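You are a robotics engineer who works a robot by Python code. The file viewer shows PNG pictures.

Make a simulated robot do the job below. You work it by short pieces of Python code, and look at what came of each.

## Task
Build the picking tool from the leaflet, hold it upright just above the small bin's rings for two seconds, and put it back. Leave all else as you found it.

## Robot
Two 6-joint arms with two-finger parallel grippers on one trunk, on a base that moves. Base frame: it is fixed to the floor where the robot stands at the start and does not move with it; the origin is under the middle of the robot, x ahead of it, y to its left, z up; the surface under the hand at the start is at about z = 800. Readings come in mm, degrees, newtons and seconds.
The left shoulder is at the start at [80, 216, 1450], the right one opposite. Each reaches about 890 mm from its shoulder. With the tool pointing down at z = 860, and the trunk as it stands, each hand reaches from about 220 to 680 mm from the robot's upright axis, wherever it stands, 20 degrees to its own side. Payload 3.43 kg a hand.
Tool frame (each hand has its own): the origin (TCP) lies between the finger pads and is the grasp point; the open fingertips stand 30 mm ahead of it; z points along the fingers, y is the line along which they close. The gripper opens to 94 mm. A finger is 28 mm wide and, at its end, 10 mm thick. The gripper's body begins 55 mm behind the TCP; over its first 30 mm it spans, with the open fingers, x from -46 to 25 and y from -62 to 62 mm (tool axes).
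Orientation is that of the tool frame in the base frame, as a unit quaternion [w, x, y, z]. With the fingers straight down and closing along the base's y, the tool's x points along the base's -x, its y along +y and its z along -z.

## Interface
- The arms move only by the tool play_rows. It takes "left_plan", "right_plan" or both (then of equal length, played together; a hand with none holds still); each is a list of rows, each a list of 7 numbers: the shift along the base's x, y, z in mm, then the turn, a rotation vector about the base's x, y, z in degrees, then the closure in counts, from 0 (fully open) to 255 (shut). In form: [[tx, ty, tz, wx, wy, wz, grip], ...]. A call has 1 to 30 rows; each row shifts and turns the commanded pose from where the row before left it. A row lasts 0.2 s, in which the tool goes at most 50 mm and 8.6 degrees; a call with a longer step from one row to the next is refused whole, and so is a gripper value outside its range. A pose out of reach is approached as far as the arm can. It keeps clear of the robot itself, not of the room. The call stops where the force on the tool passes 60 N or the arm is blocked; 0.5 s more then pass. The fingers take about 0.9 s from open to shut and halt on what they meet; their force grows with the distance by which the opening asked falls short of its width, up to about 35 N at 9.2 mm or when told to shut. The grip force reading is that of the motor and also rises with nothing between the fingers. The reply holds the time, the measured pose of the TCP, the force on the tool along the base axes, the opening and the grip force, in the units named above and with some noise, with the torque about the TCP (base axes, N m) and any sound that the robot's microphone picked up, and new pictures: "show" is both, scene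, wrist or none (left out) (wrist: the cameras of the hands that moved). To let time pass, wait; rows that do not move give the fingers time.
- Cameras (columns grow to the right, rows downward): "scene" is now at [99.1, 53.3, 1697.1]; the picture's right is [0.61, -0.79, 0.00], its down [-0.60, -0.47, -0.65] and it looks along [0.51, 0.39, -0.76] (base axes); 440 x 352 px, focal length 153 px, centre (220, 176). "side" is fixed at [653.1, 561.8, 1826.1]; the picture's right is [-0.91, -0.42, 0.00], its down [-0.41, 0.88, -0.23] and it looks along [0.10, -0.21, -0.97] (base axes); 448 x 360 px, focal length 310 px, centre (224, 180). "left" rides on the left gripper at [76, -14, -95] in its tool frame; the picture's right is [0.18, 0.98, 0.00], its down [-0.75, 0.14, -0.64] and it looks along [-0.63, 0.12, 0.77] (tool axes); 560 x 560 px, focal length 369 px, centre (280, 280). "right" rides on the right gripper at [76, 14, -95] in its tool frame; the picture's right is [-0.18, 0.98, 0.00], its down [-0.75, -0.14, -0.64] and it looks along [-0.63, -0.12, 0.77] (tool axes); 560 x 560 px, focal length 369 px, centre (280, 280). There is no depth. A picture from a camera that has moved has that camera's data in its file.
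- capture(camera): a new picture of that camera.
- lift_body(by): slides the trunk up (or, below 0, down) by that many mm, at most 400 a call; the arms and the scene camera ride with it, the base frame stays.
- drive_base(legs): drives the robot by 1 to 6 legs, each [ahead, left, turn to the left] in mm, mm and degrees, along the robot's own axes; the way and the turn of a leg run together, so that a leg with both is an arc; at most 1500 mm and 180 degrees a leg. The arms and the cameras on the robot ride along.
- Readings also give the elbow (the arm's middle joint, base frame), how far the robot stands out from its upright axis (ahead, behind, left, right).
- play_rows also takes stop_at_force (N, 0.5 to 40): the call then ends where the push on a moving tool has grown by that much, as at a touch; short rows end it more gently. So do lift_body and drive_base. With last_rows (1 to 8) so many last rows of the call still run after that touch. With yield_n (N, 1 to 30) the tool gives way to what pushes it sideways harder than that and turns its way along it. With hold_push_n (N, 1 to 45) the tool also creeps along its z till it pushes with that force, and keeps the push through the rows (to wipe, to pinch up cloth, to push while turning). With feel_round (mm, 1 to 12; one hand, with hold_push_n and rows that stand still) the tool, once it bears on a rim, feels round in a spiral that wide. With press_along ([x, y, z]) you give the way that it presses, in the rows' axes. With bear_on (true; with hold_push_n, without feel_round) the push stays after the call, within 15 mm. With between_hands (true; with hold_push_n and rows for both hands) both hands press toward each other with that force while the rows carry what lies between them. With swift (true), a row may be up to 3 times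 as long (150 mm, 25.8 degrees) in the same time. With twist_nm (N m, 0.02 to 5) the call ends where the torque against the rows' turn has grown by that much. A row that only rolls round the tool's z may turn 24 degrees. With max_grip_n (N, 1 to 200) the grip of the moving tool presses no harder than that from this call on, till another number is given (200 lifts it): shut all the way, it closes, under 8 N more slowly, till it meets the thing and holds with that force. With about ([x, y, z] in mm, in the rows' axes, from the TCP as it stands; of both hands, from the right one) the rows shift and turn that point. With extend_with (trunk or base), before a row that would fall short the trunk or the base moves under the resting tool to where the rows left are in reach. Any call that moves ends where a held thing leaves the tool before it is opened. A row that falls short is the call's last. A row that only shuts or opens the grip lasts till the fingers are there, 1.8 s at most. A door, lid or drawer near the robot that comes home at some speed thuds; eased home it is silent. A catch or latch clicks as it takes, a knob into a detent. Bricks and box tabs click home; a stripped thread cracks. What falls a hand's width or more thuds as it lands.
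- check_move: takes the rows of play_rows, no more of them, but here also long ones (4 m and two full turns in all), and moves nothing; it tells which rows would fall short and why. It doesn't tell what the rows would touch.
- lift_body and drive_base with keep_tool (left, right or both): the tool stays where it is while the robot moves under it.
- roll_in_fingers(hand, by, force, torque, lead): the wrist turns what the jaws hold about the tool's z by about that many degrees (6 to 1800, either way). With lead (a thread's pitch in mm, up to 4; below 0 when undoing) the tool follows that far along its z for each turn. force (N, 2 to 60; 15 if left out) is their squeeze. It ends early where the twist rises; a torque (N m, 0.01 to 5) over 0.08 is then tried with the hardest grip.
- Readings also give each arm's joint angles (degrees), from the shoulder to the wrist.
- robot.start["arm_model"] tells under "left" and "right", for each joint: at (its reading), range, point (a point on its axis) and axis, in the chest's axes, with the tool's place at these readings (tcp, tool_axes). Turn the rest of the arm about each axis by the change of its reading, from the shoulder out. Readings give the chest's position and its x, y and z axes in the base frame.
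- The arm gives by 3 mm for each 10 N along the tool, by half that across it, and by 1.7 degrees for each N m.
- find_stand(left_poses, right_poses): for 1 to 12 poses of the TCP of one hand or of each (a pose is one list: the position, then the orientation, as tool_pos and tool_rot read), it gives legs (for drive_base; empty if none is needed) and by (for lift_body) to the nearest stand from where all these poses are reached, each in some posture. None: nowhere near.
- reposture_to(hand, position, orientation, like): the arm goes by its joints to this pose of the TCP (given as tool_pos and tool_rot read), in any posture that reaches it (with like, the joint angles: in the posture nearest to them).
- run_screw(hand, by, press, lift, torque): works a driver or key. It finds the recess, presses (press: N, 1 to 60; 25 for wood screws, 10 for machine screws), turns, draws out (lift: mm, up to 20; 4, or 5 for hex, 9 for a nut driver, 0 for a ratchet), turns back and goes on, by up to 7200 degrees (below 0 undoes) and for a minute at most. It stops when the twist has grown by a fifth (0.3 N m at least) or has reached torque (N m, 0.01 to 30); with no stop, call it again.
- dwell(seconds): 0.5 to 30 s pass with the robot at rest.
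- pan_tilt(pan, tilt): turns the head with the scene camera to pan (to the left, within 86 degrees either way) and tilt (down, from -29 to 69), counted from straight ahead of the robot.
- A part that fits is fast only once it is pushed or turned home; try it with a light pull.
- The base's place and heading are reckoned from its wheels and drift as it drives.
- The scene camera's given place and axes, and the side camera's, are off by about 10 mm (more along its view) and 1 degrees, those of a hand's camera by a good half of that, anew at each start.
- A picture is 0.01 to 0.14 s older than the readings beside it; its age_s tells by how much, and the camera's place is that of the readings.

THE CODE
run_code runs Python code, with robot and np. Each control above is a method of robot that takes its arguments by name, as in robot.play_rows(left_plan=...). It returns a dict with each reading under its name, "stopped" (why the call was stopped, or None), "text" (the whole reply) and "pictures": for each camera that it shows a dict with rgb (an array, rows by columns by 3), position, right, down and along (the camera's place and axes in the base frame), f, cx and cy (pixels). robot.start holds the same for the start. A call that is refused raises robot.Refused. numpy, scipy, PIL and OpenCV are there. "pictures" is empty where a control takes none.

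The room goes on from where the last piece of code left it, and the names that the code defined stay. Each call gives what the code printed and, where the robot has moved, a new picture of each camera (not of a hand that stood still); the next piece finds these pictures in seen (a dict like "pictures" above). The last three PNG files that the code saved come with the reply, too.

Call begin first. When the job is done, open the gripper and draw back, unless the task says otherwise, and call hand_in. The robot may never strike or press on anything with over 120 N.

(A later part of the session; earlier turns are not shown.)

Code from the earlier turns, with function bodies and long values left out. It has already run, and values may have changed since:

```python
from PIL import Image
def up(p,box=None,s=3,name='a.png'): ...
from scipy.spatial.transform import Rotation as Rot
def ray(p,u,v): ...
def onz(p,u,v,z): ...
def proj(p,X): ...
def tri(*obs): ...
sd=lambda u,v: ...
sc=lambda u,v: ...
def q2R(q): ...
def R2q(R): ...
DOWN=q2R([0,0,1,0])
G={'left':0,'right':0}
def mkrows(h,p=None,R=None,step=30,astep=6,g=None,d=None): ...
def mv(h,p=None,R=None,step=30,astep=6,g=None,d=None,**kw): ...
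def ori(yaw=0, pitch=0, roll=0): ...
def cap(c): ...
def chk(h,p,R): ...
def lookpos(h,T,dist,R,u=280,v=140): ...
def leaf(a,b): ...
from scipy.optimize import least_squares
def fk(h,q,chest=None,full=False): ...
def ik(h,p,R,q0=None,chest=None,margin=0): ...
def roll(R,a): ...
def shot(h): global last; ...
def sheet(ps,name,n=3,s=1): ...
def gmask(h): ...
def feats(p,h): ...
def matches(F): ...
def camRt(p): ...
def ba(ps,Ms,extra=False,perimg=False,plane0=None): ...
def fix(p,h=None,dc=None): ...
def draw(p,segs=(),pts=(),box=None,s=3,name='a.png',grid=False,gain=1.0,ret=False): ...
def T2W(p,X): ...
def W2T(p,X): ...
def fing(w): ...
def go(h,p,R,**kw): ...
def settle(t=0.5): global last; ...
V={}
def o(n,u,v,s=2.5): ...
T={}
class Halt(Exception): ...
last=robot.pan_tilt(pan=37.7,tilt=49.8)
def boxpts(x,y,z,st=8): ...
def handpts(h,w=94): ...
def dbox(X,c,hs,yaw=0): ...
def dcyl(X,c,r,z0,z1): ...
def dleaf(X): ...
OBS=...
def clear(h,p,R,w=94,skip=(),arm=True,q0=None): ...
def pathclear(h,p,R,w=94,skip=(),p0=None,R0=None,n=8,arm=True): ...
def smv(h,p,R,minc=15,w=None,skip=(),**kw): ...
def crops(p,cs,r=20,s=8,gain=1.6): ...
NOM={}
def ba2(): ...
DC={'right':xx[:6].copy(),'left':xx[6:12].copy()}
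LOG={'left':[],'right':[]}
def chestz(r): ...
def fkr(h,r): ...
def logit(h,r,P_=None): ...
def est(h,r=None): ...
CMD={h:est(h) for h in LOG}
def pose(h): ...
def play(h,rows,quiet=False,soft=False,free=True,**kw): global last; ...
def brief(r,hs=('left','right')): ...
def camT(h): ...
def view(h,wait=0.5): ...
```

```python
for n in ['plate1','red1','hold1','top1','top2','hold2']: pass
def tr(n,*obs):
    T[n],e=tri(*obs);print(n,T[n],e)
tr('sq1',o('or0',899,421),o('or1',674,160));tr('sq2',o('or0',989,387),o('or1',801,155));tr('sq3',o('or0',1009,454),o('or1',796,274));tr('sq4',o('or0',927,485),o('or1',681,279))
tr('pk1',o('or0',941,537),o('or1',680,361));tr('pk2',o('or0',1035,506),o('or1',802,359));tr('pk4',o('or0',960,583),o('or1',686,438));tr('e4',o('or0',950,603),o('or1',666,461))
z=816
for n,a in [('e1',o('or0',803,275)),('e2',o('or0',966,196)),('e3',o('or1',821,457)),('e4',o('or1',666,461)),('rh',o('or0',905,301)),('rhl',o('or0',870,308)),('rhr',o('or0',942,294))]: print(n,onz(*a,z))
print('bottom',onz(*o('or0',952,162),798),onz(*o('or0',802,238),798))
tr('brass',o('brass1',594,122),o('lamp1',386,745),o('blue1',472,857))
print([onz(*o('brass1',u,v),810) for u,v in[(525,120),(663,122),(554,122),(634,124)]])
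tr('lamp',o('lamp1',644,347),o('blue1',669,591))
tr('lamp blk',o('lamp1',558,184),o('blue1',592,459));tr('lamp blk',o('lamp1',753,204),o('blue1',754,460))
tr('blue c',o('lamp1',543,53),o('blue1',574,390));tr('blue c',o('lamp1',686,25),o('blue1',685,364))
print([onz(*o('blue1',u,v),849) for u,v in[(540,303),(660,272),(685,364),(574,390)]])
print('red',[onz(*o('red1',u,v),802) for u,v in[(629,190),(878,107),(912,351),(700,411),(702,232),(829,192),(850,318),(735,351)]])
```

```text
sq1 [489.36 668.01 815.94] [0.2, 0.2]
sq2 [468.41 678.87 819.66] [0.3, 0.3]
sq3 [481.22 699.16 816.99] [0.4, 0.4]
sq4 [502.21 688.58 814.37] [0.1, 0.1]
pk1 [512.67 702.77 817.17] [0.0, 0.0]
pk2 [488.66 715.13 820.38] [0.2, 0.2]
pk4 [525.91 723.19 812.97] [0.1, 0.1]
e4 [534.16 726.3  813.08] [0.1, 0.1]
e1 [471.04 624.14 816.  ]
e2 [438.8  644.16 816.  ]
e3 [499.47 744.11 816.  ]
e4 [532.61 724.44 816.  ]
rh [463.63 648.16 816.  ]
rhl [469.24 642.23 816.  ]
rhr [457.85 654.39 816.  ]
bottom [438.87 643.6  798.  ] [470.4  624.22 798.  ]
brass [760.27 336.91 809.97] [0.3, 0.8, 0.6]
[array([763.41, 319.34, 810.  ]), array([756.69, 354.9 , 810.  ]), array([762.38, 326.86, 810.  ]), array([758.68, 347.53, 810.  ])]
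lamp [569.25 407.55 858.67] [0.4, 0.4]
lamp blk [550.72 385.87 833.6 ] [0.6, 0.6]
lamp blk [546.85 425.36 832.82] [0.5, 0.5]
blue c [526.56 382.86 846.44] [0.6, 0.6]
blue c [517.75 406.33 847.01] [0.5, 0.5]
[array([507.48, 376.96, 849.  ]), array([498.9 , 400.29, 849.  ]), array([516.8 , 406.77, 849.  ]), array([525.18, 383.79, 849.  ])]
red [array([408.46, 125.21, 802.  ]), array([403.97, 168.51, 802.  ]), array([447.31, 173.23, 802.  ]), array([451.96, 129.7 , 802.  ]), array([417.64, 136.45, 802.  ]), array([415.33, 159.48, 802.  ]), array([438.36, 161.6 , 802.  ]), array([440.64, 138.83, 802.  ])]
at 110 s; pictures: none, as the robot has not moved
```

```python
from scipy.ndimage import map_coordinates,gaussian_filter
def seg(a,b,n=8,m=0.12):
    a=np.array(a,float);b=np.array(b,float);s=np.linspace(m,1-m,n)[:,None]; d=(b-a)/np.linalg.norm(b-a)
    return np.c_[a+(b-a)*s,np.tile(d,(n,1))]
def arc(c,r,a0=0,a1=360,n=24,R=None):
    a=np.radians(np.linspace(a0,a1,n,endpoint=(a1-a0<360)))
    X=np.c_[r*np.cos(a),r*np.sin(a),0*a];D=np.c_[-np.sin(a),np.cos(a),0*a]
    if R is not None: X=R.apply(X);D=R.apply(D)
    return np.c_[X+np.array(c),D]
def sil(p,a,b,r,n=10,sides=(1,-1)):
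    a=np.array(a,float);b=np.array(b,float);d=(b-a)/np.linalg.norm(b-a);v=np.array(p['position'])-a;v=v-d*(v@d);L=np.linalg.norm(v);v/=L;w=np.cross(d,v)
    return np.vstack([seg(a+r*(v*r/L+s*w*np.sqrt(1-(r/L)**2)),b+r*(v*r/L+s*w*np.sqrt(1-(r/L)**2)),n,0.02) for s in sides])
def Rz(a): return Rot.from_euler('z',a,degrees=True)
def rect(c,lx,ly,R):
    if np.isscalar(R): R=Rz(R)
    return R.apply(np.array([(-lx,-ly,0),(lx,-ly,0),(lx,ly,0),(-lx,ly,0)])/2.)+np.array(c)
def poly(C,which=(0,1,2,3),n=8,m=0.12): return np.vstack([seg(C[i],C[(i+1)%len(C)],n,m) for i in which])
def prep(p):
    if 'fl' not in p: p['fl']=gaussian_filter(np.sqrt(p['rgb'].astype(float)/255),(0.5,0.5,0))
    return p['fl']
def efit(ps,model,x0,searches=(5,3,2,1.5),prior=None,thr=0.008,verbose=True,masks=None):
    x=np.array(x0,float);x0=x.copy()
    for S in searches:
        tg=[]
        for k,p in enumerate(ps):
            M=model(x,p,k);U=proj(p,M[:,:3]);D=proj(p,M[:,:3]+M[:,3:]*.1)-U;D/=np.linalg.norm(D,axis=1)[:,None]+1e-9;N=np.c_[-D[:,1],D[:,0]]
            s=np.arange(-S-.5,S+.51,0.25);fl=prep(p)
            prof=0
            for t in(-1,0,1):
                Q=U[:,None]+N[:,None]*s[None,:,None]+D[:,None]*t-0.5
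                prof=prof+np.stack([map_coordinates(fl[...,c],[Q[...,1],Q[...,0]],order=3 if False else 1,mode='nearest') for c in range(3)],-1)/3
            g=np.linalg.norm(prof[:,4:]-prof[:,:-4],axis=2);sm=s[2:-2]
            gw=g*np.exp(-(sm/(S*1.2))**2/2);i=gw.argmax(1);off=[]
            for a,j in enumerate(i):
                lo,hi=max(0,j-4),min(len(sm),j+5);w=np.maximum(g[a,lo:hi]-0.6*g[a,lo:hi].max(),0);off.append((w*sm[lo:hi]).sum()/(w.sum()+1e-12))
            ok=(g.max(1)>thr)&(U>2).all(1)&(U<557).all(1)
            if masks is not None and masks[k] is not None: ok&=masks[k][np.clip(U[:,1].astype(int),0,559),np.clip(U[:,0].astype(int),0,559)]>0
            tg.append((U+N*np.array(off)[:,None],N,ok))
        def res(x):
            o_=[(((proj(p,model(x,p,k)[:,:3])-tg[k][0])*tg[k][1]).sum(1))[tg[k][2]] for k,p in enumerate(ps)]
            if prior is not None: o_.append((x-x0)/np.array(prior))
            return np.concatenate(o_)
        s_=least_squares(res,x,loss='cauchy',f_scale=0.5);x=s_.x
    if verbose: print('fit',x,'med',np.round(np.median(np.abs(s_.fun)),2),'n',len(s_.fun))
    return x
def showfit(ps,model,x,name='a.png',s=None,pad=25,gain=1.3,H=700):
    ims=[]
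    for k,p in enumerate(ps):
        M=model(x,p,k);U=proj(p,M[:,:3]);b=np.clip(np.r_[U.min(0)-pad,U.max(0)+pad],0,560).astype(int)
        ss=s or min(H/(b[3]-b[1]),1600/len(ps)/(b[2]-b[0]))
        im=draw(p,[np.array([m[:3]-m[3:]*.35,m[:3]+m[3:]*.35]) for m in M],box=b,s=ss,gain=gain,ret=True);ims.append(im)
    h=max(i.shape[0] for i in ims)
    Image.fromarray(np.hstack([np.pad(i,((0,h-i.shape[0]),(0,4),(0,0))) for i in ims])).save(name)
def vert(C,z0,z1,idx,n=5): return np.vstack([seg((*C[i][:2],z0),(*C[i][:2],z1),n) for i in idx])
CP=[V['hold1'],V['top1'],V['top2'],V['hold2']]
def core(x,p,k):
    cx,cy,yaw,bw,bz,nw,nz,r,sz,tr_,tz=x[:11]; c=np.array([cx,cy,0.])+ (x[11+3*(k-1):14+3*(k-1)] if k else 0)
    Z=lambda z:c+np.array([0,0,z])
    out=[sil(p,Z(925),Z(975 if k==0 else 1035),r)]
    if k<3:
        B=rect(Z(bz),bw,bw,yaw);N=rect(Z(nz),nw,nw,yaw);N0=rect(Z(bz),nw,nw,yaw)
        out+=[poly(B,(0,3)),seg(B[1],B[1]+(B[2]-B[1])*.3,4),seg(B[3],B[3]+(B[2]-B[3])*.3,4),poly(N0,(0,3)),poly(N,(0,3)),vert(N,c[2]+bz,c[2]+nz,(1,3)),vert(B,c[2]+bz-18,c[2]+bz,(1,3))]
    if k>0: out+=[sil(p,Z(1054),Z(1066),tr_,5)]
    return np.vstack(out)
x0=np.r_[482,278.5,5,42,874,21,896,9,1045,4.5,1068,np.zeros(9)]
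xc=efit(CP,core,x0,prior=[50]*11+[0.7]*9)
showfit(CP,core,xc,H=1000)
```

```text
fit [ 481.2   278.75    6.5    42.71  874.83   20.68  896.97    9.64 1045.      4.71 1068.      1.15   -0.15    0.04    0.67   -0.13    0.04   -0.
   -0.02   -0.  ] med 0.29 n 358
Traceback (most recent call last):
  File "code29", line 68, in <module>
    showfit(CP,core,xc,H=1000)
    ~~~~~~~^^^^^^^^^^^^^^^^^^^
  File "code29", line 52, in showfit
    im=draw(p,[np.array([m[:3]-m[3:]*.35,m[:3]+m[3:]*.35]) for m in M],box=b,s=ss,gain=gain,ret=True);ims.append(im)
  File "code13", line 8, in draw
    box=box or (0,0,p['rgb'].shape[1],p['rgb'].shape[0])
        ^^^^^^^^^^^^^^^^^^^^^^^^^^^^^^^^^^^^^^^^^^^^^^^^
ValueError: The truth value of an array with more than one element is ambiguous. Use a.any() or a.all()
at 110 s; pictures: none, as the robot has not moved
```

```python
def showfit(ps,model,x,name='a.png',s=None,pad=25,gain=1.3,H=700):
    ims=[]
    for k,p in enumerate(ps):
        M=model(x,p,k);U=proj(p,M[:,:3]);b=tuple(np.clip(np.r_[U.min(0)-pad,U.max(0)+pad],0,560).astype(int))
        ss=s or min(H/(b[3]-b[1]),1600/len(ps)/(b[2]-b[0]))
        im=draw(p,[np.array([m[:3]-m[3:]*.35,m[:3]+m[3:]*.35]) for m in M],box=b,s=ss,gain=gain,ret=True);ims.append(im)
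    h=max(i.shape[0] for i in ims)
    Image.fromarray(np.hstack([np.pad(i,((0,h-i.shape[0]),(0,4),(0,0))) for i in ims])).save(name)
showfit(CP,core,xc,H=1100,pad=12)
draw(V['hold2'],box=(335,190,405,275),s=11,grid=10,name='b.png')
draw(V['hold1'],box=(280,160,390,280),s=8,grid=10,name='c.png')
```

```text
at 110 s; pictures: a.png, b.png, c.png
```

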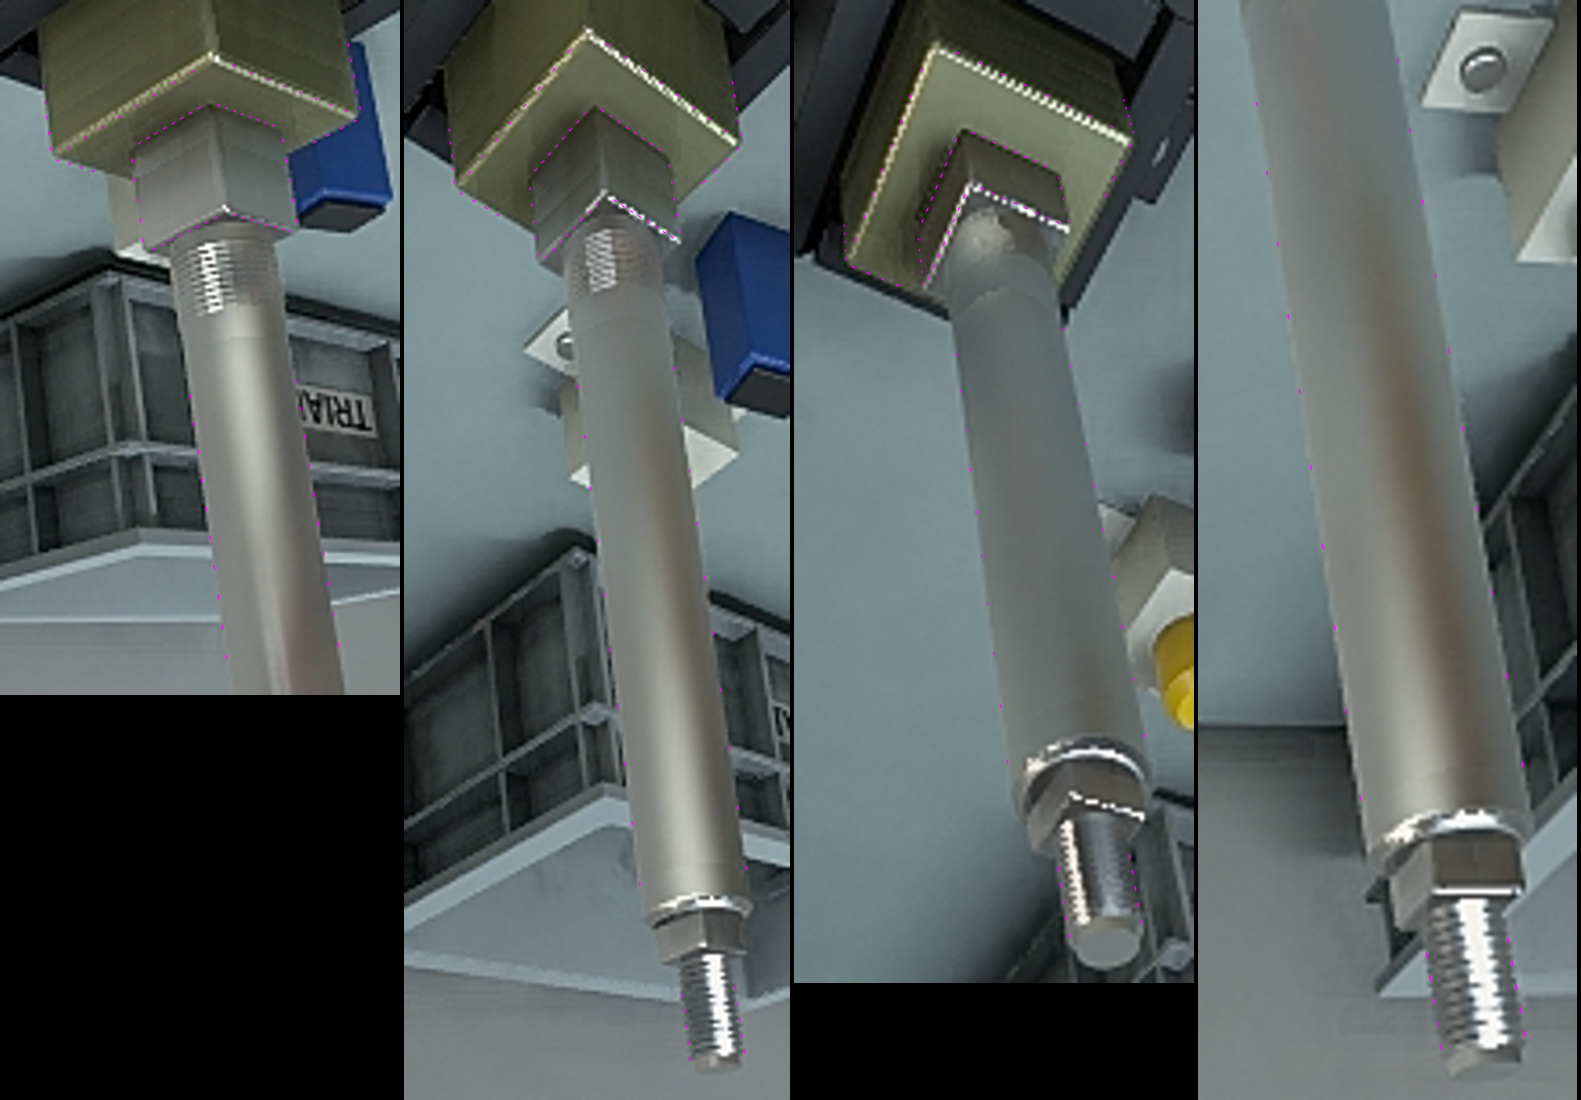

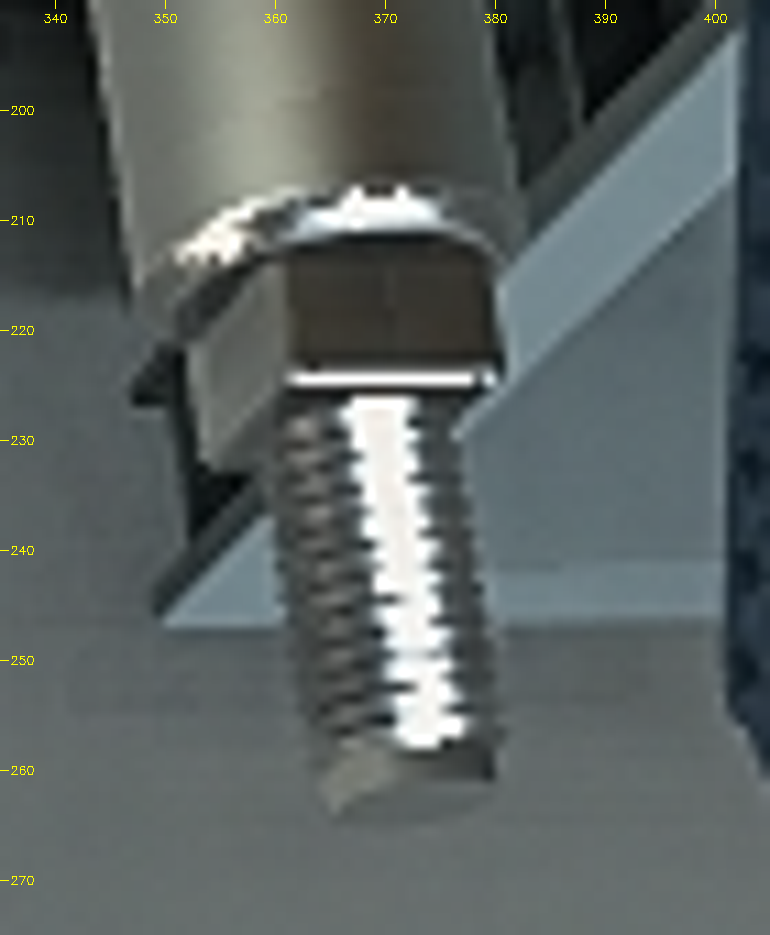

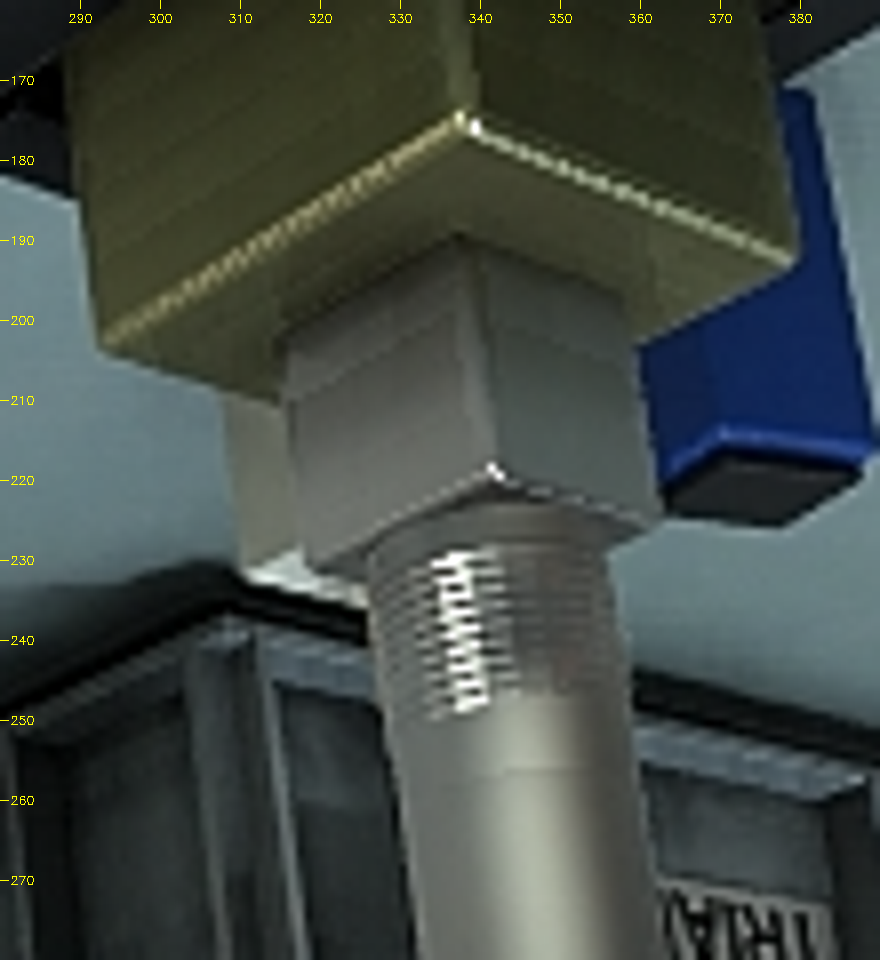

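```python
AX=np.array([481.6,278.7]);YAW=6.5
OBS['shaft']=lambda X:dcyl(X,AX,10,870,1069)
OBS['core']=lambda X:dbox(X,(*AX,850),(22,22,25),YAW)
smv('left',(480,560,1000),ori(20,30))
smv('left',(490,420,960),ori(0,45))
smv('right',(430,60,1060),ori(60,35))
smv('right',(390,190,1060),ori(93,50))
V['prof']=view('right'); V['l45']=view('left')
draw(V['prof'],box=(0,0,560,400),s=2.8,name='a.png')
draw(V['l45'],box=(0,0,560,400),s=2,name='b.png')
```

```text
left est [ 480.1  561.9 1002.4] ypr [19.9 30.  -0.1] F [-0.2, -0.1, 0.1] T [-0.01, 0.02, 0.01] w 93.9 gf 0.1
left est [491.2 417.2 955.9] ypr [ 0.1 45.   0.3] F [-0.7, -0.4, -0.4] T [0.0, -0.02, 0.02] w 93.9 gf 0.1
right est [ 428.9   60.6 1058.8] ypr [60.6 35.1 -0.4] F [0.1, 0.3, 0.1] T [-0.02, -0.02, -0.03] w 93.8 gf 0.1
right est [ 388.9  188.8 1059. ] ypr [93.3 49.9 -0.3] F [-0.2, 0.4, -0.5] T [0.01, -0.02, 0.01] w 93.8 gf 0.0
at 118 s; pictures: scene, right, left, side, a.png, b.png
```

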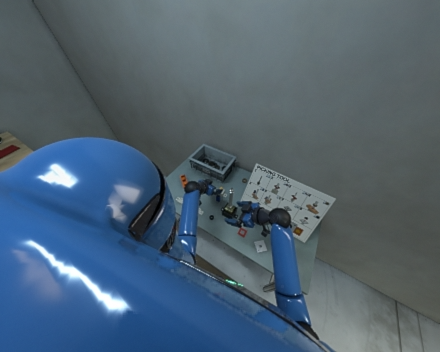

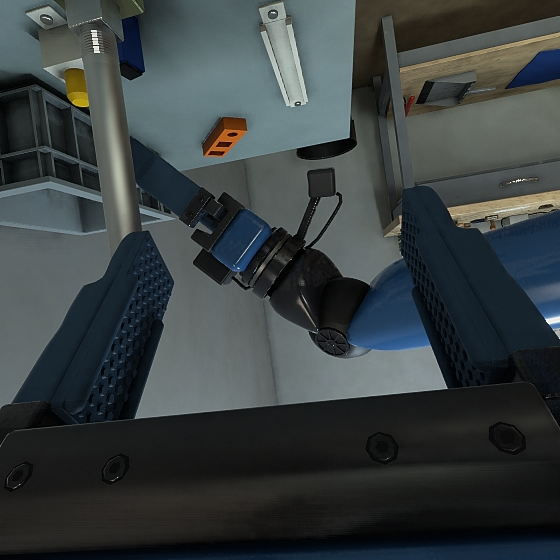

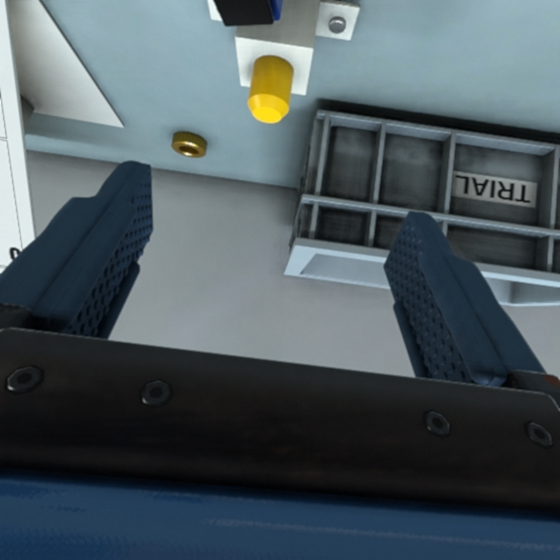

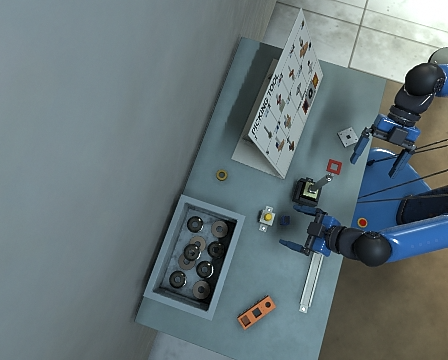

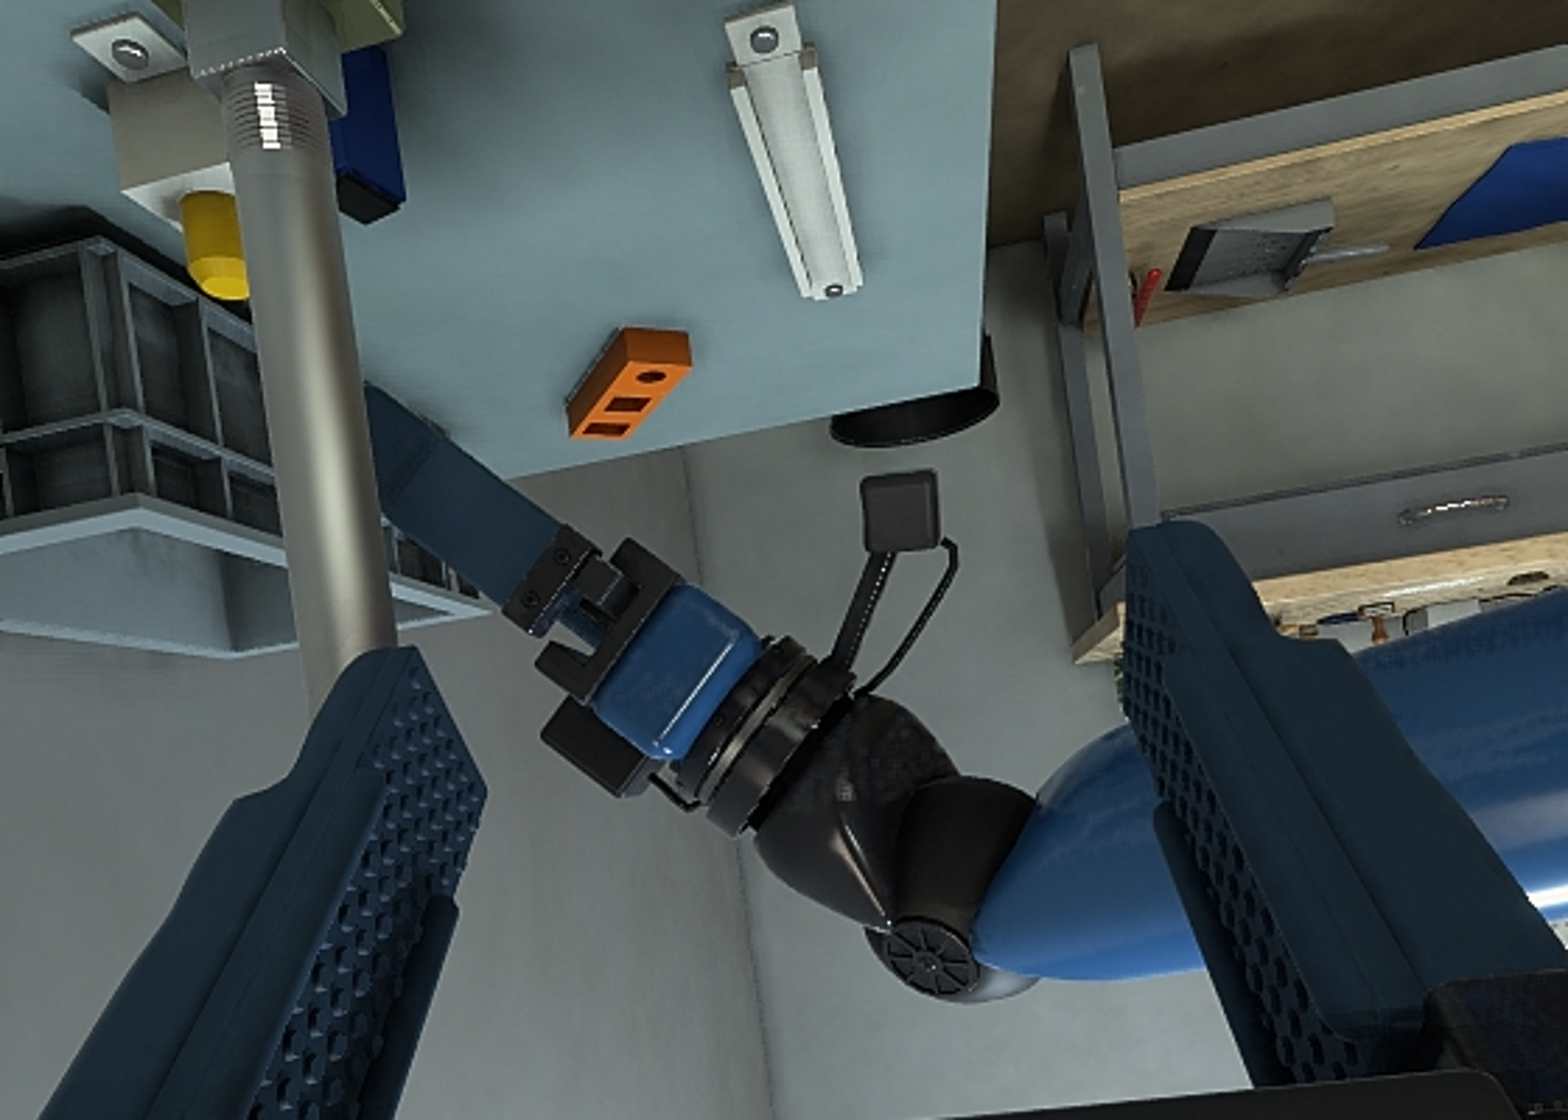

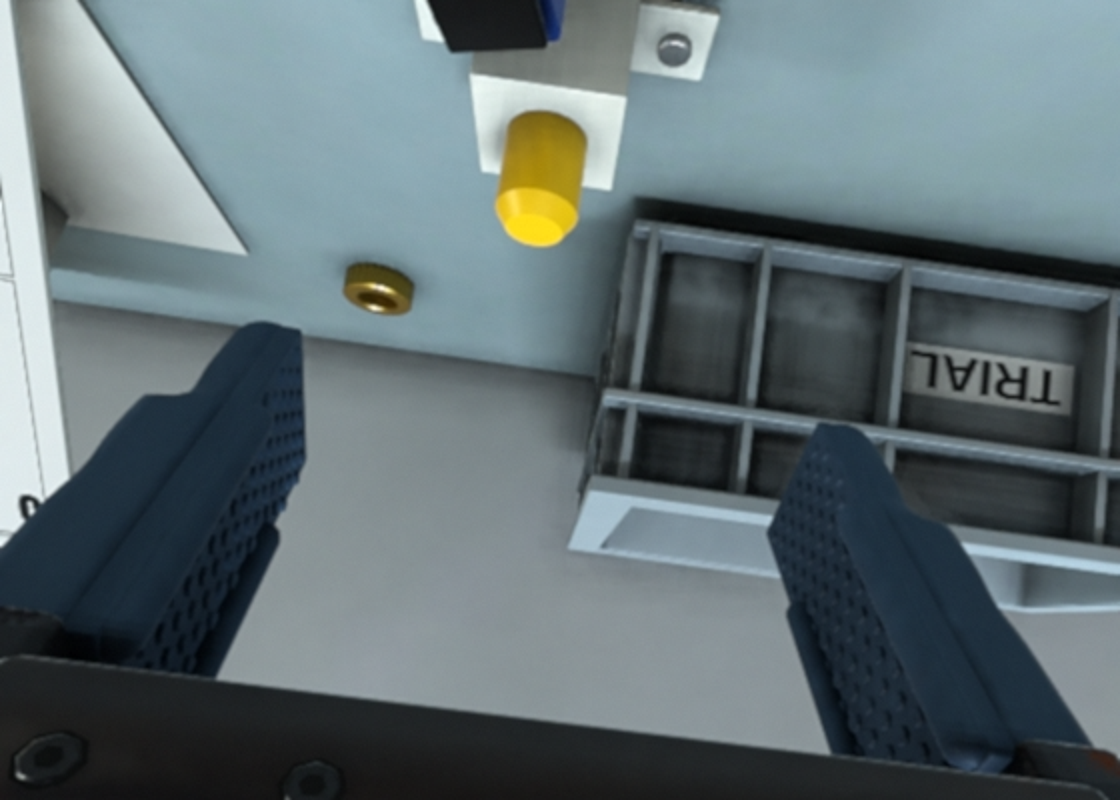

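```python
pl=V['l45']
def ontool(p,pt,u,v,y):
    o_,d=ray(p,u,v);o_=W2T(pt,o_);d=q2R(pt['tq']).inv().apply(d);return o_+d*(y-o_[1])/d[1]
for n,(u,v),ys in [('rail-x',(535,665),(-62,)),('rail+x',(628,538),(-62,)),('lump',(541,736),(-25,0,25)),('lump2',(622,798),(-25,0,25)),('cam1',(861,478),(-28,-14)),('cam2',(937,470),(-28,0)),('cam3',(941,545),(-28,0)),('flange',(730,835),(0,))]:
    print(n,[ontool(V['prof'],pl,u/2.8,v/2.8,y) for y in ys])
def handpts(h,w=94):
    s=14 if h=='right' else -14
    Rc,tc=NOM[h]
    d={'fing':np.vstack([boxpts((-14,14),(w/2,w/2+10),(10,30),4),boxpts((-14,14),(-w/2-10,-w/2),(10,30),4),boxpts((-15,15),(w/2,w/2+16),(-55,10),6),boxpts((-15,15),(-w/2-16,-w/2),(-55,10),6)]),
       'body':np.vstack([boxpts((-25,25),(-62,62),(-85,-55),6),boxpts((-48,-25),(-30,30),(-115,-72),5),boxpts((-28,28),(-50,50),(-115,-85),8),boxpts((-42,42),(-42,42),(-240,-115),12)]),
       'cam':np.vstack([boxpts((-18,18),(-18,18),(-34,2),6)@Rc.T+tc,boxpts((35,85),(s-10,s+10),(-150,-115))])}
    return d
def tcp_for(P_,R,off): return np.array(P_,float)-R.apply(off)
for h,yaw in [('left',6.3),('right',96.3),('left',-83.7)]:
    R=ori(yaw,45)
    for nm,P_ in [('pick',(428,149,801)),('top',(*AX,1080)),('low',(*AX,878))]:
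        t=tcp_for(P_,R,(12.3,0,28.3));q,e=ik(h,t,R);print(h,yaw,nm,t,q,round(e,1),clear(h,t,R,44,skip=[('fing','table')])[:3])
```

```text
rail-x [array([-21.92, -62.  , -60.51])]
rail+x [array([ 22.34, -62.  , -60.45])]
lump [array([-43.02, -25.  , -63.92]), array([-47.17,   0.  , -57.16]), array([-51.32,  25.  , -50.39])]
lump2 [array([-42.91, -25.  , -96.7 ]), array([-47.05,   0.  , -92.48]), array([-51.19,  25.  , -88.25])]
cam1 [array([ 81.4 , -28.  , -97.19]), array([ 84.5 , -14.  , -94.82])]
cam2 [array([  96.97,  -28.  , -114.47]), array([ 104.53,    0.  , -111.25])]
cam3 [array([  79.51,  -28.  , -129.32]), array([  85.55,    0.  , -127.39])]
flange [array([ -34.51,    0.  , -129.64])]
left 6.3 pick [416.75 147.76 829.71] [-23.76 -19.21   0.    93.48 -34.51 -38.68  50.49] 0.0 [(44.8, 'cam', 'table'), (52.9, 'body', 'table'), (58.1, 'fing', 'holder')]
left 6.3 top [ 470.35  277.46 1108.71] [ 10.24  -9.27   0.   137.31   2.81 -83.14  -3.13] 0.0 [(14.8, 'fing', 'shaft'), (84.0, 'body', 'shaft'), (127.1, 'cam', 'shaft')]
left 6.3 low [470.35 277.46 906.71] [ 10.24 -16.27   0.   105.58   3.99 -44.46  -5.63] 0.0 [(0.6, 'fing', 'core'), (12.0, 'fing', 'shaft'), (18.3, 'body', 'shaft')]
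right 96.3 pick [429.24 137.75 829.71] [-29.6   15.4    0.    55.97  48.19 -60.61 -87.4 ] 0.0 [(24.3, 'cam', 'table'), (52.9, 'body', 'table'), (70.0, 'fing', 'holder')]
right 96.3 top [ 482.84  267.45 1108.71] [-38.82  33.42   0.    78.64  36.76 -85.04 -51.65] 0.0 [(14.8, 'fing', 'shaft'), (84.0, 'body', 'shaft'), (127.7, 'cam', 'shaft')]
right 96.3 low [482.84 267.45 906.71] [-38.82  36.93   0.    35.39  46.88 -54.77 -79.58] 0.0 [(0.6, 'fing', 'core'), (12.0, 'fing', 'shaft'), (18.3, 'body', 'shaft')]
left -83.7 pick [426.76 160.25 829.71] [  14.78    1.2     0.     74.44   44.54  -85.74 -106.08] 0.0 [(3.4, 'body', 'core'), (10.2, 'arm', 'shaft'), (10.5, 'body', 'shaft')]
left -83.7 top [ 480.36  289.95 1108.71] [  30.48   12.72    0.    107.     55.52 -115.    -82.02] 40.6 [(-40.59191863669742, 'IK', 'fail'), (14.8, 'fing', 'shaft'), (84.0, 'body', 'shaft')]
left -83.7 low [480.36 289.95 906.71] [  29.41   14.73    0.     71.45   41.94 -103.3  -109.44] 0.0 [(0.6, 'fing', 'core'), (12.0, 'fing', 'shaft'), (18.3, 'body', 'shaft')]
at 118 s; pictures: none, as the robot has not moved
```

```python
def handpts(h,w=94):
    s=14 if h=='right' else -14
    Rc,tc=NOM[h]
    d={'fing':np.vstack([boxpts((-14,14),(w/2,w/2+10),(10,30),4),boxpts((-14,14),(-w/2-10,-w/2),(10,30),4),boxpts((-15,15),(w/2,w/2+16),(-55,10),6),boxpts((-15,15),(-w/2-16,-w/2),(-55,10),6)]),
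       'body':np.vstack([boxpts((-25,25),(-62,62),(-85,-55),6),boxpts((-46,-25),(-30,30),(-100,-57),5),boxpts((-28,28),(-50,50),(-115,-85),8),boxpts((-42,42),(-42,42),(-240,-115),12)]),
       'cam':np.vstack([boxpts((-18,18),(-18,18),(-34,2),6)@Rc.T+tc,boxpts((35,85),(s-10,s+10),(-150,-115))])}
    return d
def gw(w): return int(round(np.clip((94-w)/94*255,0,255)))
def grip(h,g,n=1,**kw): return play(h,[[0,0,0,0,0,0,int(g)]]*n,**kw)
smv('left',(440,480,980),ori(-20,40))
RS=ori(96.3,45)
smv('right',(425,130,960),RS)
grip('right',gw(62))
smv('right',(429,128,880),RS)
V['red2']=view('right')
def spacer(x,p,k):
    cx,cy,z,yaw,w,hw=x[:6];c=np.array([cx,cy,z])+(x[6:9] if k else 0)
    return np.vstack([poly(rect(c,w,w,yaw)),poly(rect(c,hw,hw,yaw))])
xs=efit([V['red2'],V['red1']],spacer,np.r_[428,149,802,6.2,43.6,23,0,0,0],prior=[50]*6+[.8]*3)
showfit([V['red2'],V['red1']],spacer,xs)
```

```text
left est [439.5 482.7 983.9] ypr [-20.2  39.9  -0. ] F [0.0, 0.4, 0.2] T [-0.01, 0.01, 0.03] w 93.9 gf 0.1
right est [425.5 130.5 956.6] ypr [96.5 45.2  0. ] F [-0.4, 0.3, -0.7] T [0.03, 0.01, 0.02] w 93.8 gf 0.0
right est [425.2 131.1 956.5] ypr [96.5 45.2  0. ] F [1.0, 0.3, 0.0] T [-0.01, 0.02, 0.02] w 61.9 gf 0.0
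  >> left_mean force: [0.27, 0.02, -0.13]
  >> right_mean force: [-0.08, -0.17, 0.22]
right est [428.8 128.8 881.8] ypr [96.2 44.9 -0. ] F [-0.1, 0.6, -0.4] T [0.03, -0.01, 0.02] w 61.9 gf 0.0
fit [427.11 149.26 800.96   5.91  45.42  23.85   2.94   0.06  -4.03] med 0.11 n 119
at 123 s; pictures: scene, right, left, side, a.png
```

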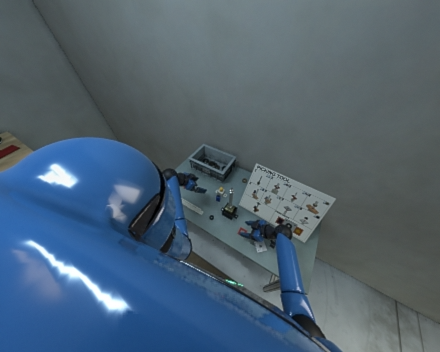

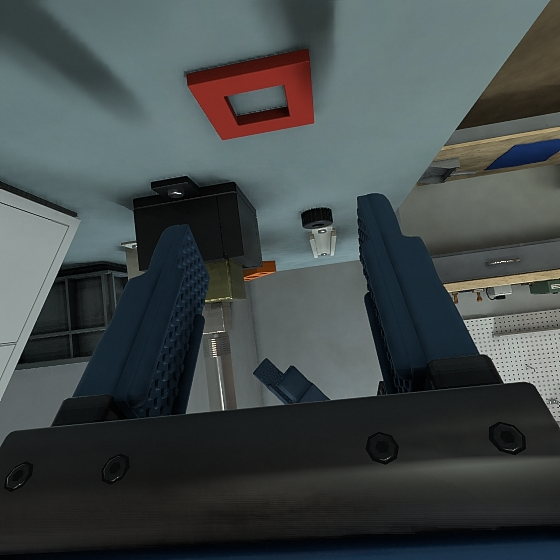

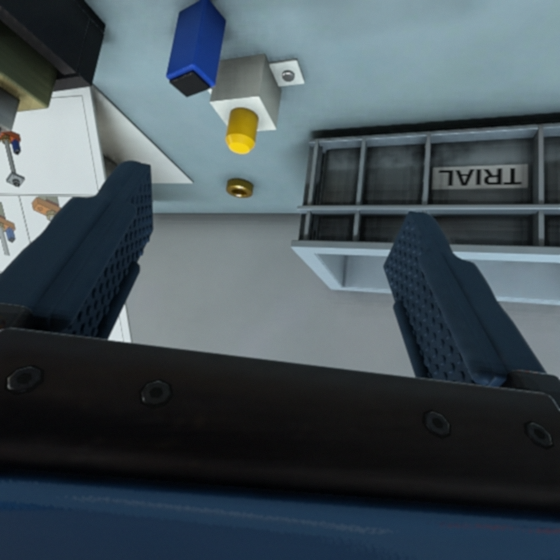

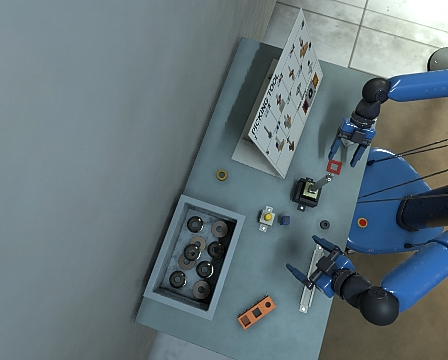

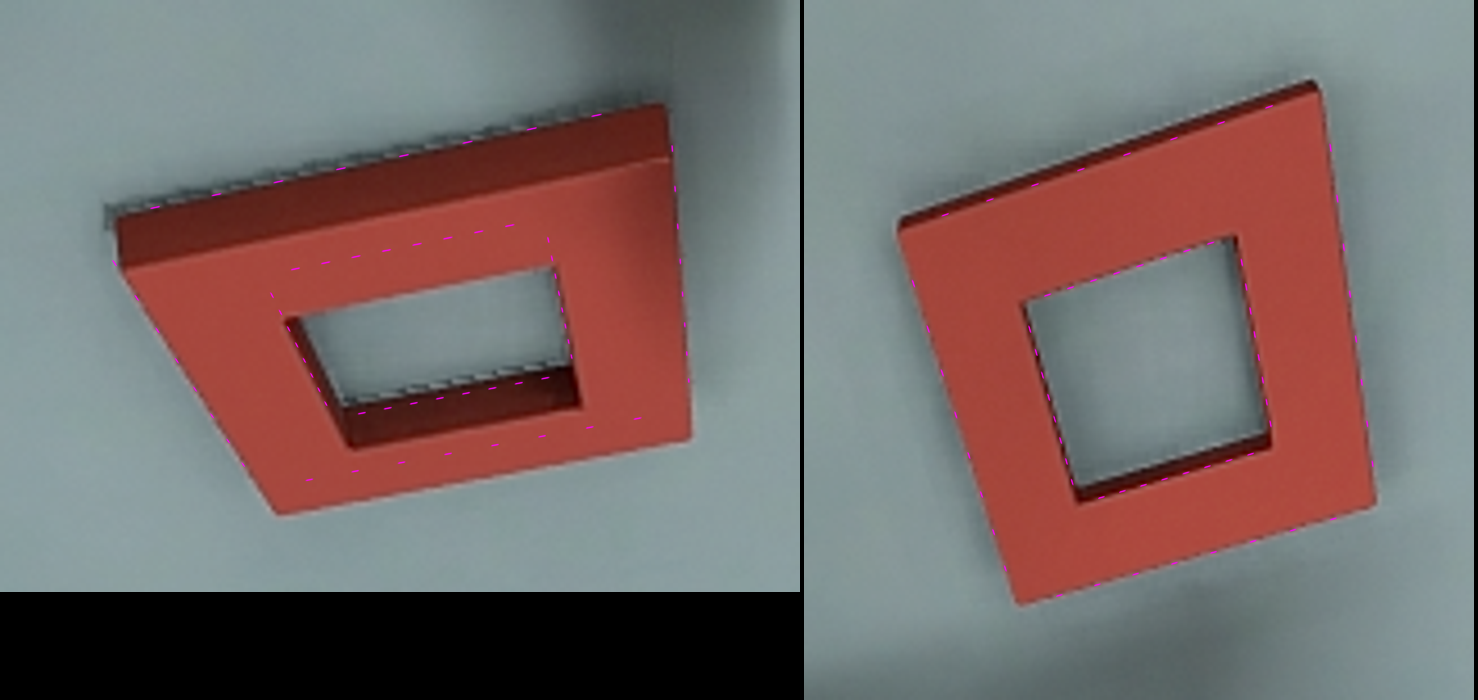

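```python
def cfit(ps,ptsfn,obs,x0,prior=None):
    x0=np.array(x0,float)
    def res(x):
        o_=[]
        for k,(p,ob) in enumerate(zip(ps,obs)):
            X=ptsfn(x,k)
            for i,uv in ob.items(): o_.append(proj(p,X[i])-np.array(uv))
        if prior is not None: o_.append((x-x0)/np.array(prior))
        return np.concatenate(o_)
    s=least_squares(res,x0);print('cfit',s.x,'rms',np.sqrt(np.mean(s.fun**2)).round(2));return s.x
def spacer(x,p,k):
    cx,cy,z,yaw,w,hw,t=x[:7];c=np.array([cx,cy,z])+(x[7:10] if k else 0)
    o_=[poly(rect(c,w,w,yaw)),poly(rect(c,hw,hw,yaw))]
    if k==0: o_.append(poly(rect(c-[0,0,t],w,w,yaw),(0,)))
    return np.vstack(o_)
x0=cfit([V['red2']],lambda x,k:rect((x[0],x[1],x[2]),44,44,x[3]),[{1:(187,84),0:(310,61),3:(314,123),2:(221,140)}],[428,149,802,6])
xs=efit([V['red2'],V['red1']],spacer,np.r_[x0,44,23,5,np.array([428,149,802])-x0[:3]],searches=(2.5,2,1.5),prior=[50]*4+[.1,50,50]+[5]*3)
showfit([V['red2'],V['red1']],spacer,xs)
for h in LOG:
    print(h)
    for q,e,z in LOG[h][-14:]: print(q,e,z)
print(last['text'])
```

```text
cfit [426.54 150.66 803.62   5.25] rms 0.39
fit [426.39 150.72 803.83   5.97  44.    23.14   5.41   1.42  -1.56  -1.33] med 0.09 n 146
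left
[ 25.6  16.9   0.   86.5   2.8 -98.8 -29.9] [-0.85  1.05 -0.67] 1450.5
[ 25.5  16.9   0.   86.5   2.7 -98.9 -29.9] [-1.31 -1.04 -0.65] 1450.5
[ 25.5  16.9   0.   86.5   2.7 -98.9 -29.9] [-0.72  1.63 -0.72] 1450.5
[ 46.2  26.9   0.   71.2   4.2 -89.  -26.1] [ 1.19 -0.19 -0.48] 1450.5
[ 46.2  27.    0.   71.1   4.3 -89.  -26.1] [-0.45 -0.25 -0.91] 1450.5
[ 46.2  27.    0.   71.1   4.3 -89.  -26.1] [ 0.86 -0.42 -1.15] 1450.5
[ 49.2  40.3   0.   43.3   0.9 -69.7  -4.5] [ 0.29  0.83 -1.12] 1450.5
[ 49.2  40.    0.   44.    0.9 -70.1  -4.4] [ 0.8   0.27 -0.96] 1450.5
[ 49.2  40.    0.   44.    0.9 -70.1  -4.4] [ 0.92 -0.64 -0.13] 1450.5
[ 45.7  14.2   0.   95.5  12.6 -82.7 -24.4] [ 0.58 -0.85  1.49] 1450.5
[ 37.   -3.6   0.  102.7  28.2 -63.2 -41.4] [-0.77 -0.45  0.24] 1450.5
[ 37.   -3.6   0.  102.7  28.2 -63.3 -41.3] [ 1.23 -0.06 -1.84] 1450.5
[ 37.   -3.6   0.  102.7  28.2 -63.3 -41.3] [-0.38 -0.32  0.13] 1450.5
[ 53.    6.1   0.   99.   38.  -91.1 -67.7] [ 0.49  0.53 -1.61] 1450.5
right
[ -27.2   -1.4    0.   126.9   -7.4 -101.5   14.2] [-0.17  0.75 -0.35] 1450.5
[-31.    1.9   0.  120.1  16.2 -90.3 -24.8] [ 0.75 -0.52 -0.19] 1450.5
[-38.    9.5   0.  103.9  39.3 -81.5 -49.6] [-0.09  0.28 -0.76] 1450.5
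[-38.    9.5   0.  103.9  39.3 -81.5 -49.5] [ 0.66  0.6  -0.18] 1450.5
[-29.    9.2   0.   87.9  41.9 -79.6 -68.8] [ 0.68  1.66 -0.56] 1450.5
[-29.1   9.2   0.   87.9  41.8 -79.6 -68.8] [ 1.13  1.57 -0.03] 1450.5
[-28.8  10.8   0.   72.5  44.1 -69.4 -78.5] [ 0.87 -0.76 -1.6 ] 1450.5
[-28.8  10.6   0.   72.7  44.  -69.4 -78.4] [1.41 0.8  0.53] 1450.5
[-28.8  10.6   0.   72.7  44.  -69.4 -78.4] [ 1.44 -0.45 -1.11] 1450.5
time_s: 123.3
left_tool_pos: [439.2, 483.8, 981.4]
left_tool_rot: [0.337, 0.164, 0.925, -0.06]
left_wrist_force: [0.2, -0.5, -0.2]
left_mean force: [0.09, -0.25, -0.19]
left_ft_torque: [-0.03, -0.02, 0.01]
left_grip_width: 93.9
left_gripper_force: 0.1
left_joint angles: [53.0, 6.0, 0.0, 99.0, 37.9, -91.1, -67.5]
left_elbow: [124.9, 275.1, 1093.0]
right_tool_pos: [428.5, 126.9, 880.9]
right_tool_rot: [-0.255, 0.688, -0.618, -0.283]
right_wrist_force: [-0.7, -0.4, -0.2]
right_mean force: [0.3, 0.08, -0.2]
right_ft_torque: [0.02, 0.01, 0.03]
right_grip_width: 61.9
right_gripper_force: 0.1
right_joint angles: [-28.8, 10.6, 0.0, 72.7, 44.0, -69.4, -78.4]
right_elbow: [170.5, -165.0, 1100.6]
trunk travel left (down, up): [-782.0, 58.0]
robot x, y, heading: [1.2, 1.4, -0.2]
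stands out: [493.0, 332.0, 589.0, 310.0]
chest position: [-0.6, 1.4, 1450.5]
chest axes: [[1.0, 0.0, -0.0002], [0.0, 1.0, -0.0001], [0.0002, 0.0001, 1.0]]
head pan, tilt: [37.7, 49.8]
at 123 s; pictures: a.png
```

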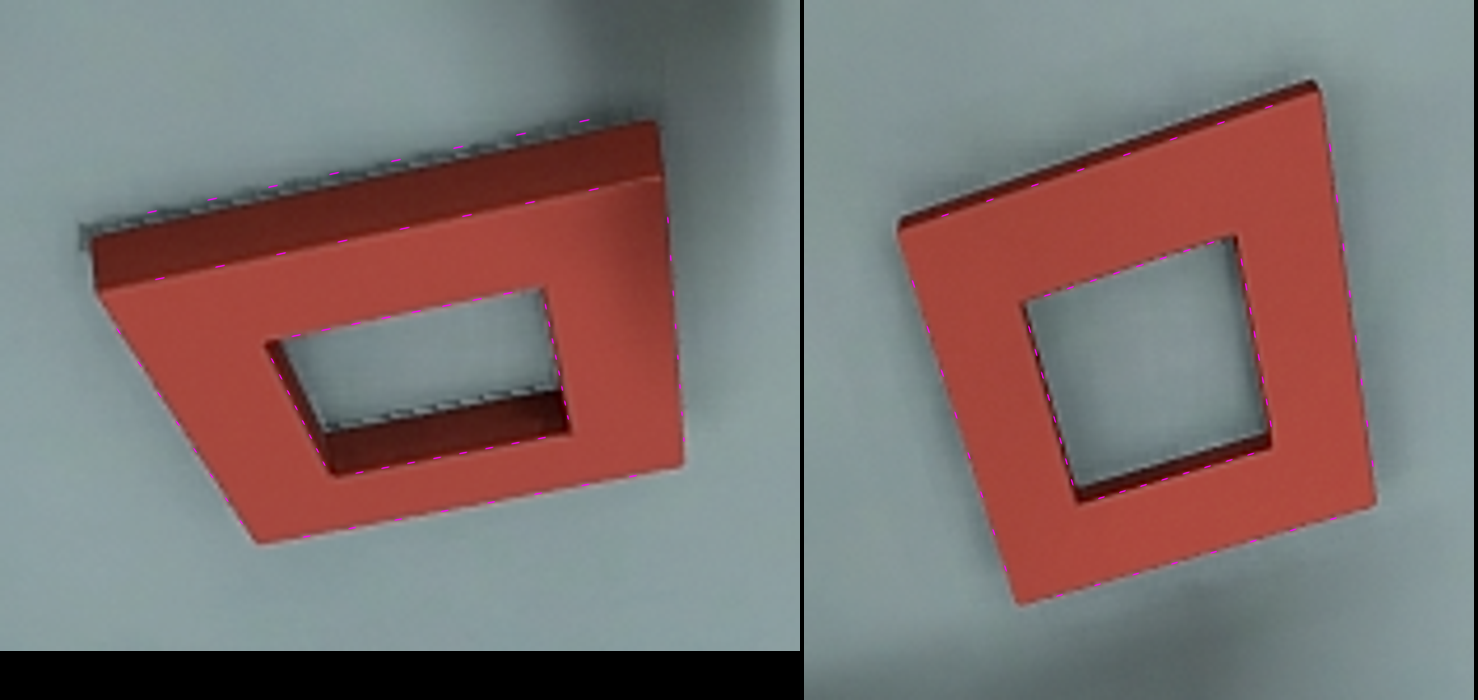

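```python
def fine(h,p,R,tol=0.5,n=4,quiet=False):
    p=np.array(p,float)
    for i in range(n):
        pe,Re=est(h);d=p-pe;rv=(R*Re.inv()).as_rotvec(degrees=True)
        if np.linalg.norm(d)<tol and np.linalg.norm(rv)<0.3: break
        k=int(max(1,np.ceil(np.linalg.norm(d)/10),np.ceil(np.linalg.norm(rv)/4)))
        g_=1 if np.linalg.norm(d)>2 else 0.8
        play(h,[list(d*g_/k)+list(rv*0.8/k)+[G[h]]]*k+[[0]*6+[G[h]]],quiet=True)
    CMD[h]=est(h)
    if not quiet: brief(last,(h,))
def brief(r,hs=('left','right')):
    for h in hs:
        R=q2R(r[h+'_tool_rot']); e=(R*DOWN.inv()).as_euler('ZYX',degrees=True)
        print(h,'est',np.round(est(h,r)[0],1),'ypr',np.round(e*[1,-1,1],1),'F',r.get(h+'_mean force',r[h+'_wrist_force']),'T',r[h+'_ft_torque'],'w',r[h+'_grip_width'],'gf',r[h+'_gripper_force'])
    if r.get('stopped'): print('STOPPED',r['stopped'])
    known=('time_s','left_','right_','trunk travel','robot x','stands out','chest ','head pan','right joints','left joints','at ')
    for l in r['text'].split('\n'):
        if l.strip() and not l.startswith(known): print('  >>',l)
def touch(h,d,f=3,step=1.0,**kw):
    d=np.array(d,float);n=int(np.ceil(np.linalg.norm(d)/step))
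    return play(h,[list(d/n)+[0,0,0,G[h]]]*n,stop_at_force=f,**kw)
RS=ori(96.0,45)
t=tcp_for((426.6,150.3,799+8),RS,(14,0,30));print(t)
smv('right',t+[0,0,10],RS,minc=5); fine('right',t,RS)
V['red3']=view('right')
touch('right',(0,0,-12),f=2.5,step=0.6)
V['red4']=view('right');brief(last,('right',))
print('corner',T2W(V['red4'],(14,0,30)))
draw(V['red4'],box=(140,120,440,320),s=5,grid=20,gain=1.3)
```

```text
[427.78 139.05 838.11]
right est [426.9 137.9 848.7] ypr [96.2 44.9 -0. ] F [-0.3, -0.2, 0.0] T [-0.04, -0.01, -0.01] w 61.9 gf 0.1
right est [429.  139.6 838.4] ypr [96.5 45.  -0.5] F [-0.8, -0.1, -0.6] T [-0.03, -0.05, 0.01] w 61.9 gf 0.1
right est [427.8 139.  831.2] ypr [96.5 45.  -0.5] F [-0.4, -0.3, 0.4] T [0.05, 0.06, 0.03] w 61.9 gf 0.0
STOPPED stopped in row 13 (right hand): the force on the tool changed by as much as was asked; the commanded pose now lies on the row's line, as far along as the tool got
  >> stopped in row 13 (right hand): the force on the tool changed by as much as was asked; the commanded pose now lies on the row's line, as far along as the tool got
right est [427.7 139.1 831.3] ypr [96.6 44.9 -0.4] F [-0.16, -0.08, 1.14] T [0.03, 0.03, 0.0] w 61.9 gf 0.4
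corner [426.75 150.4  800.17]
at 131 s; pictures: scene, right, side, a.png
```

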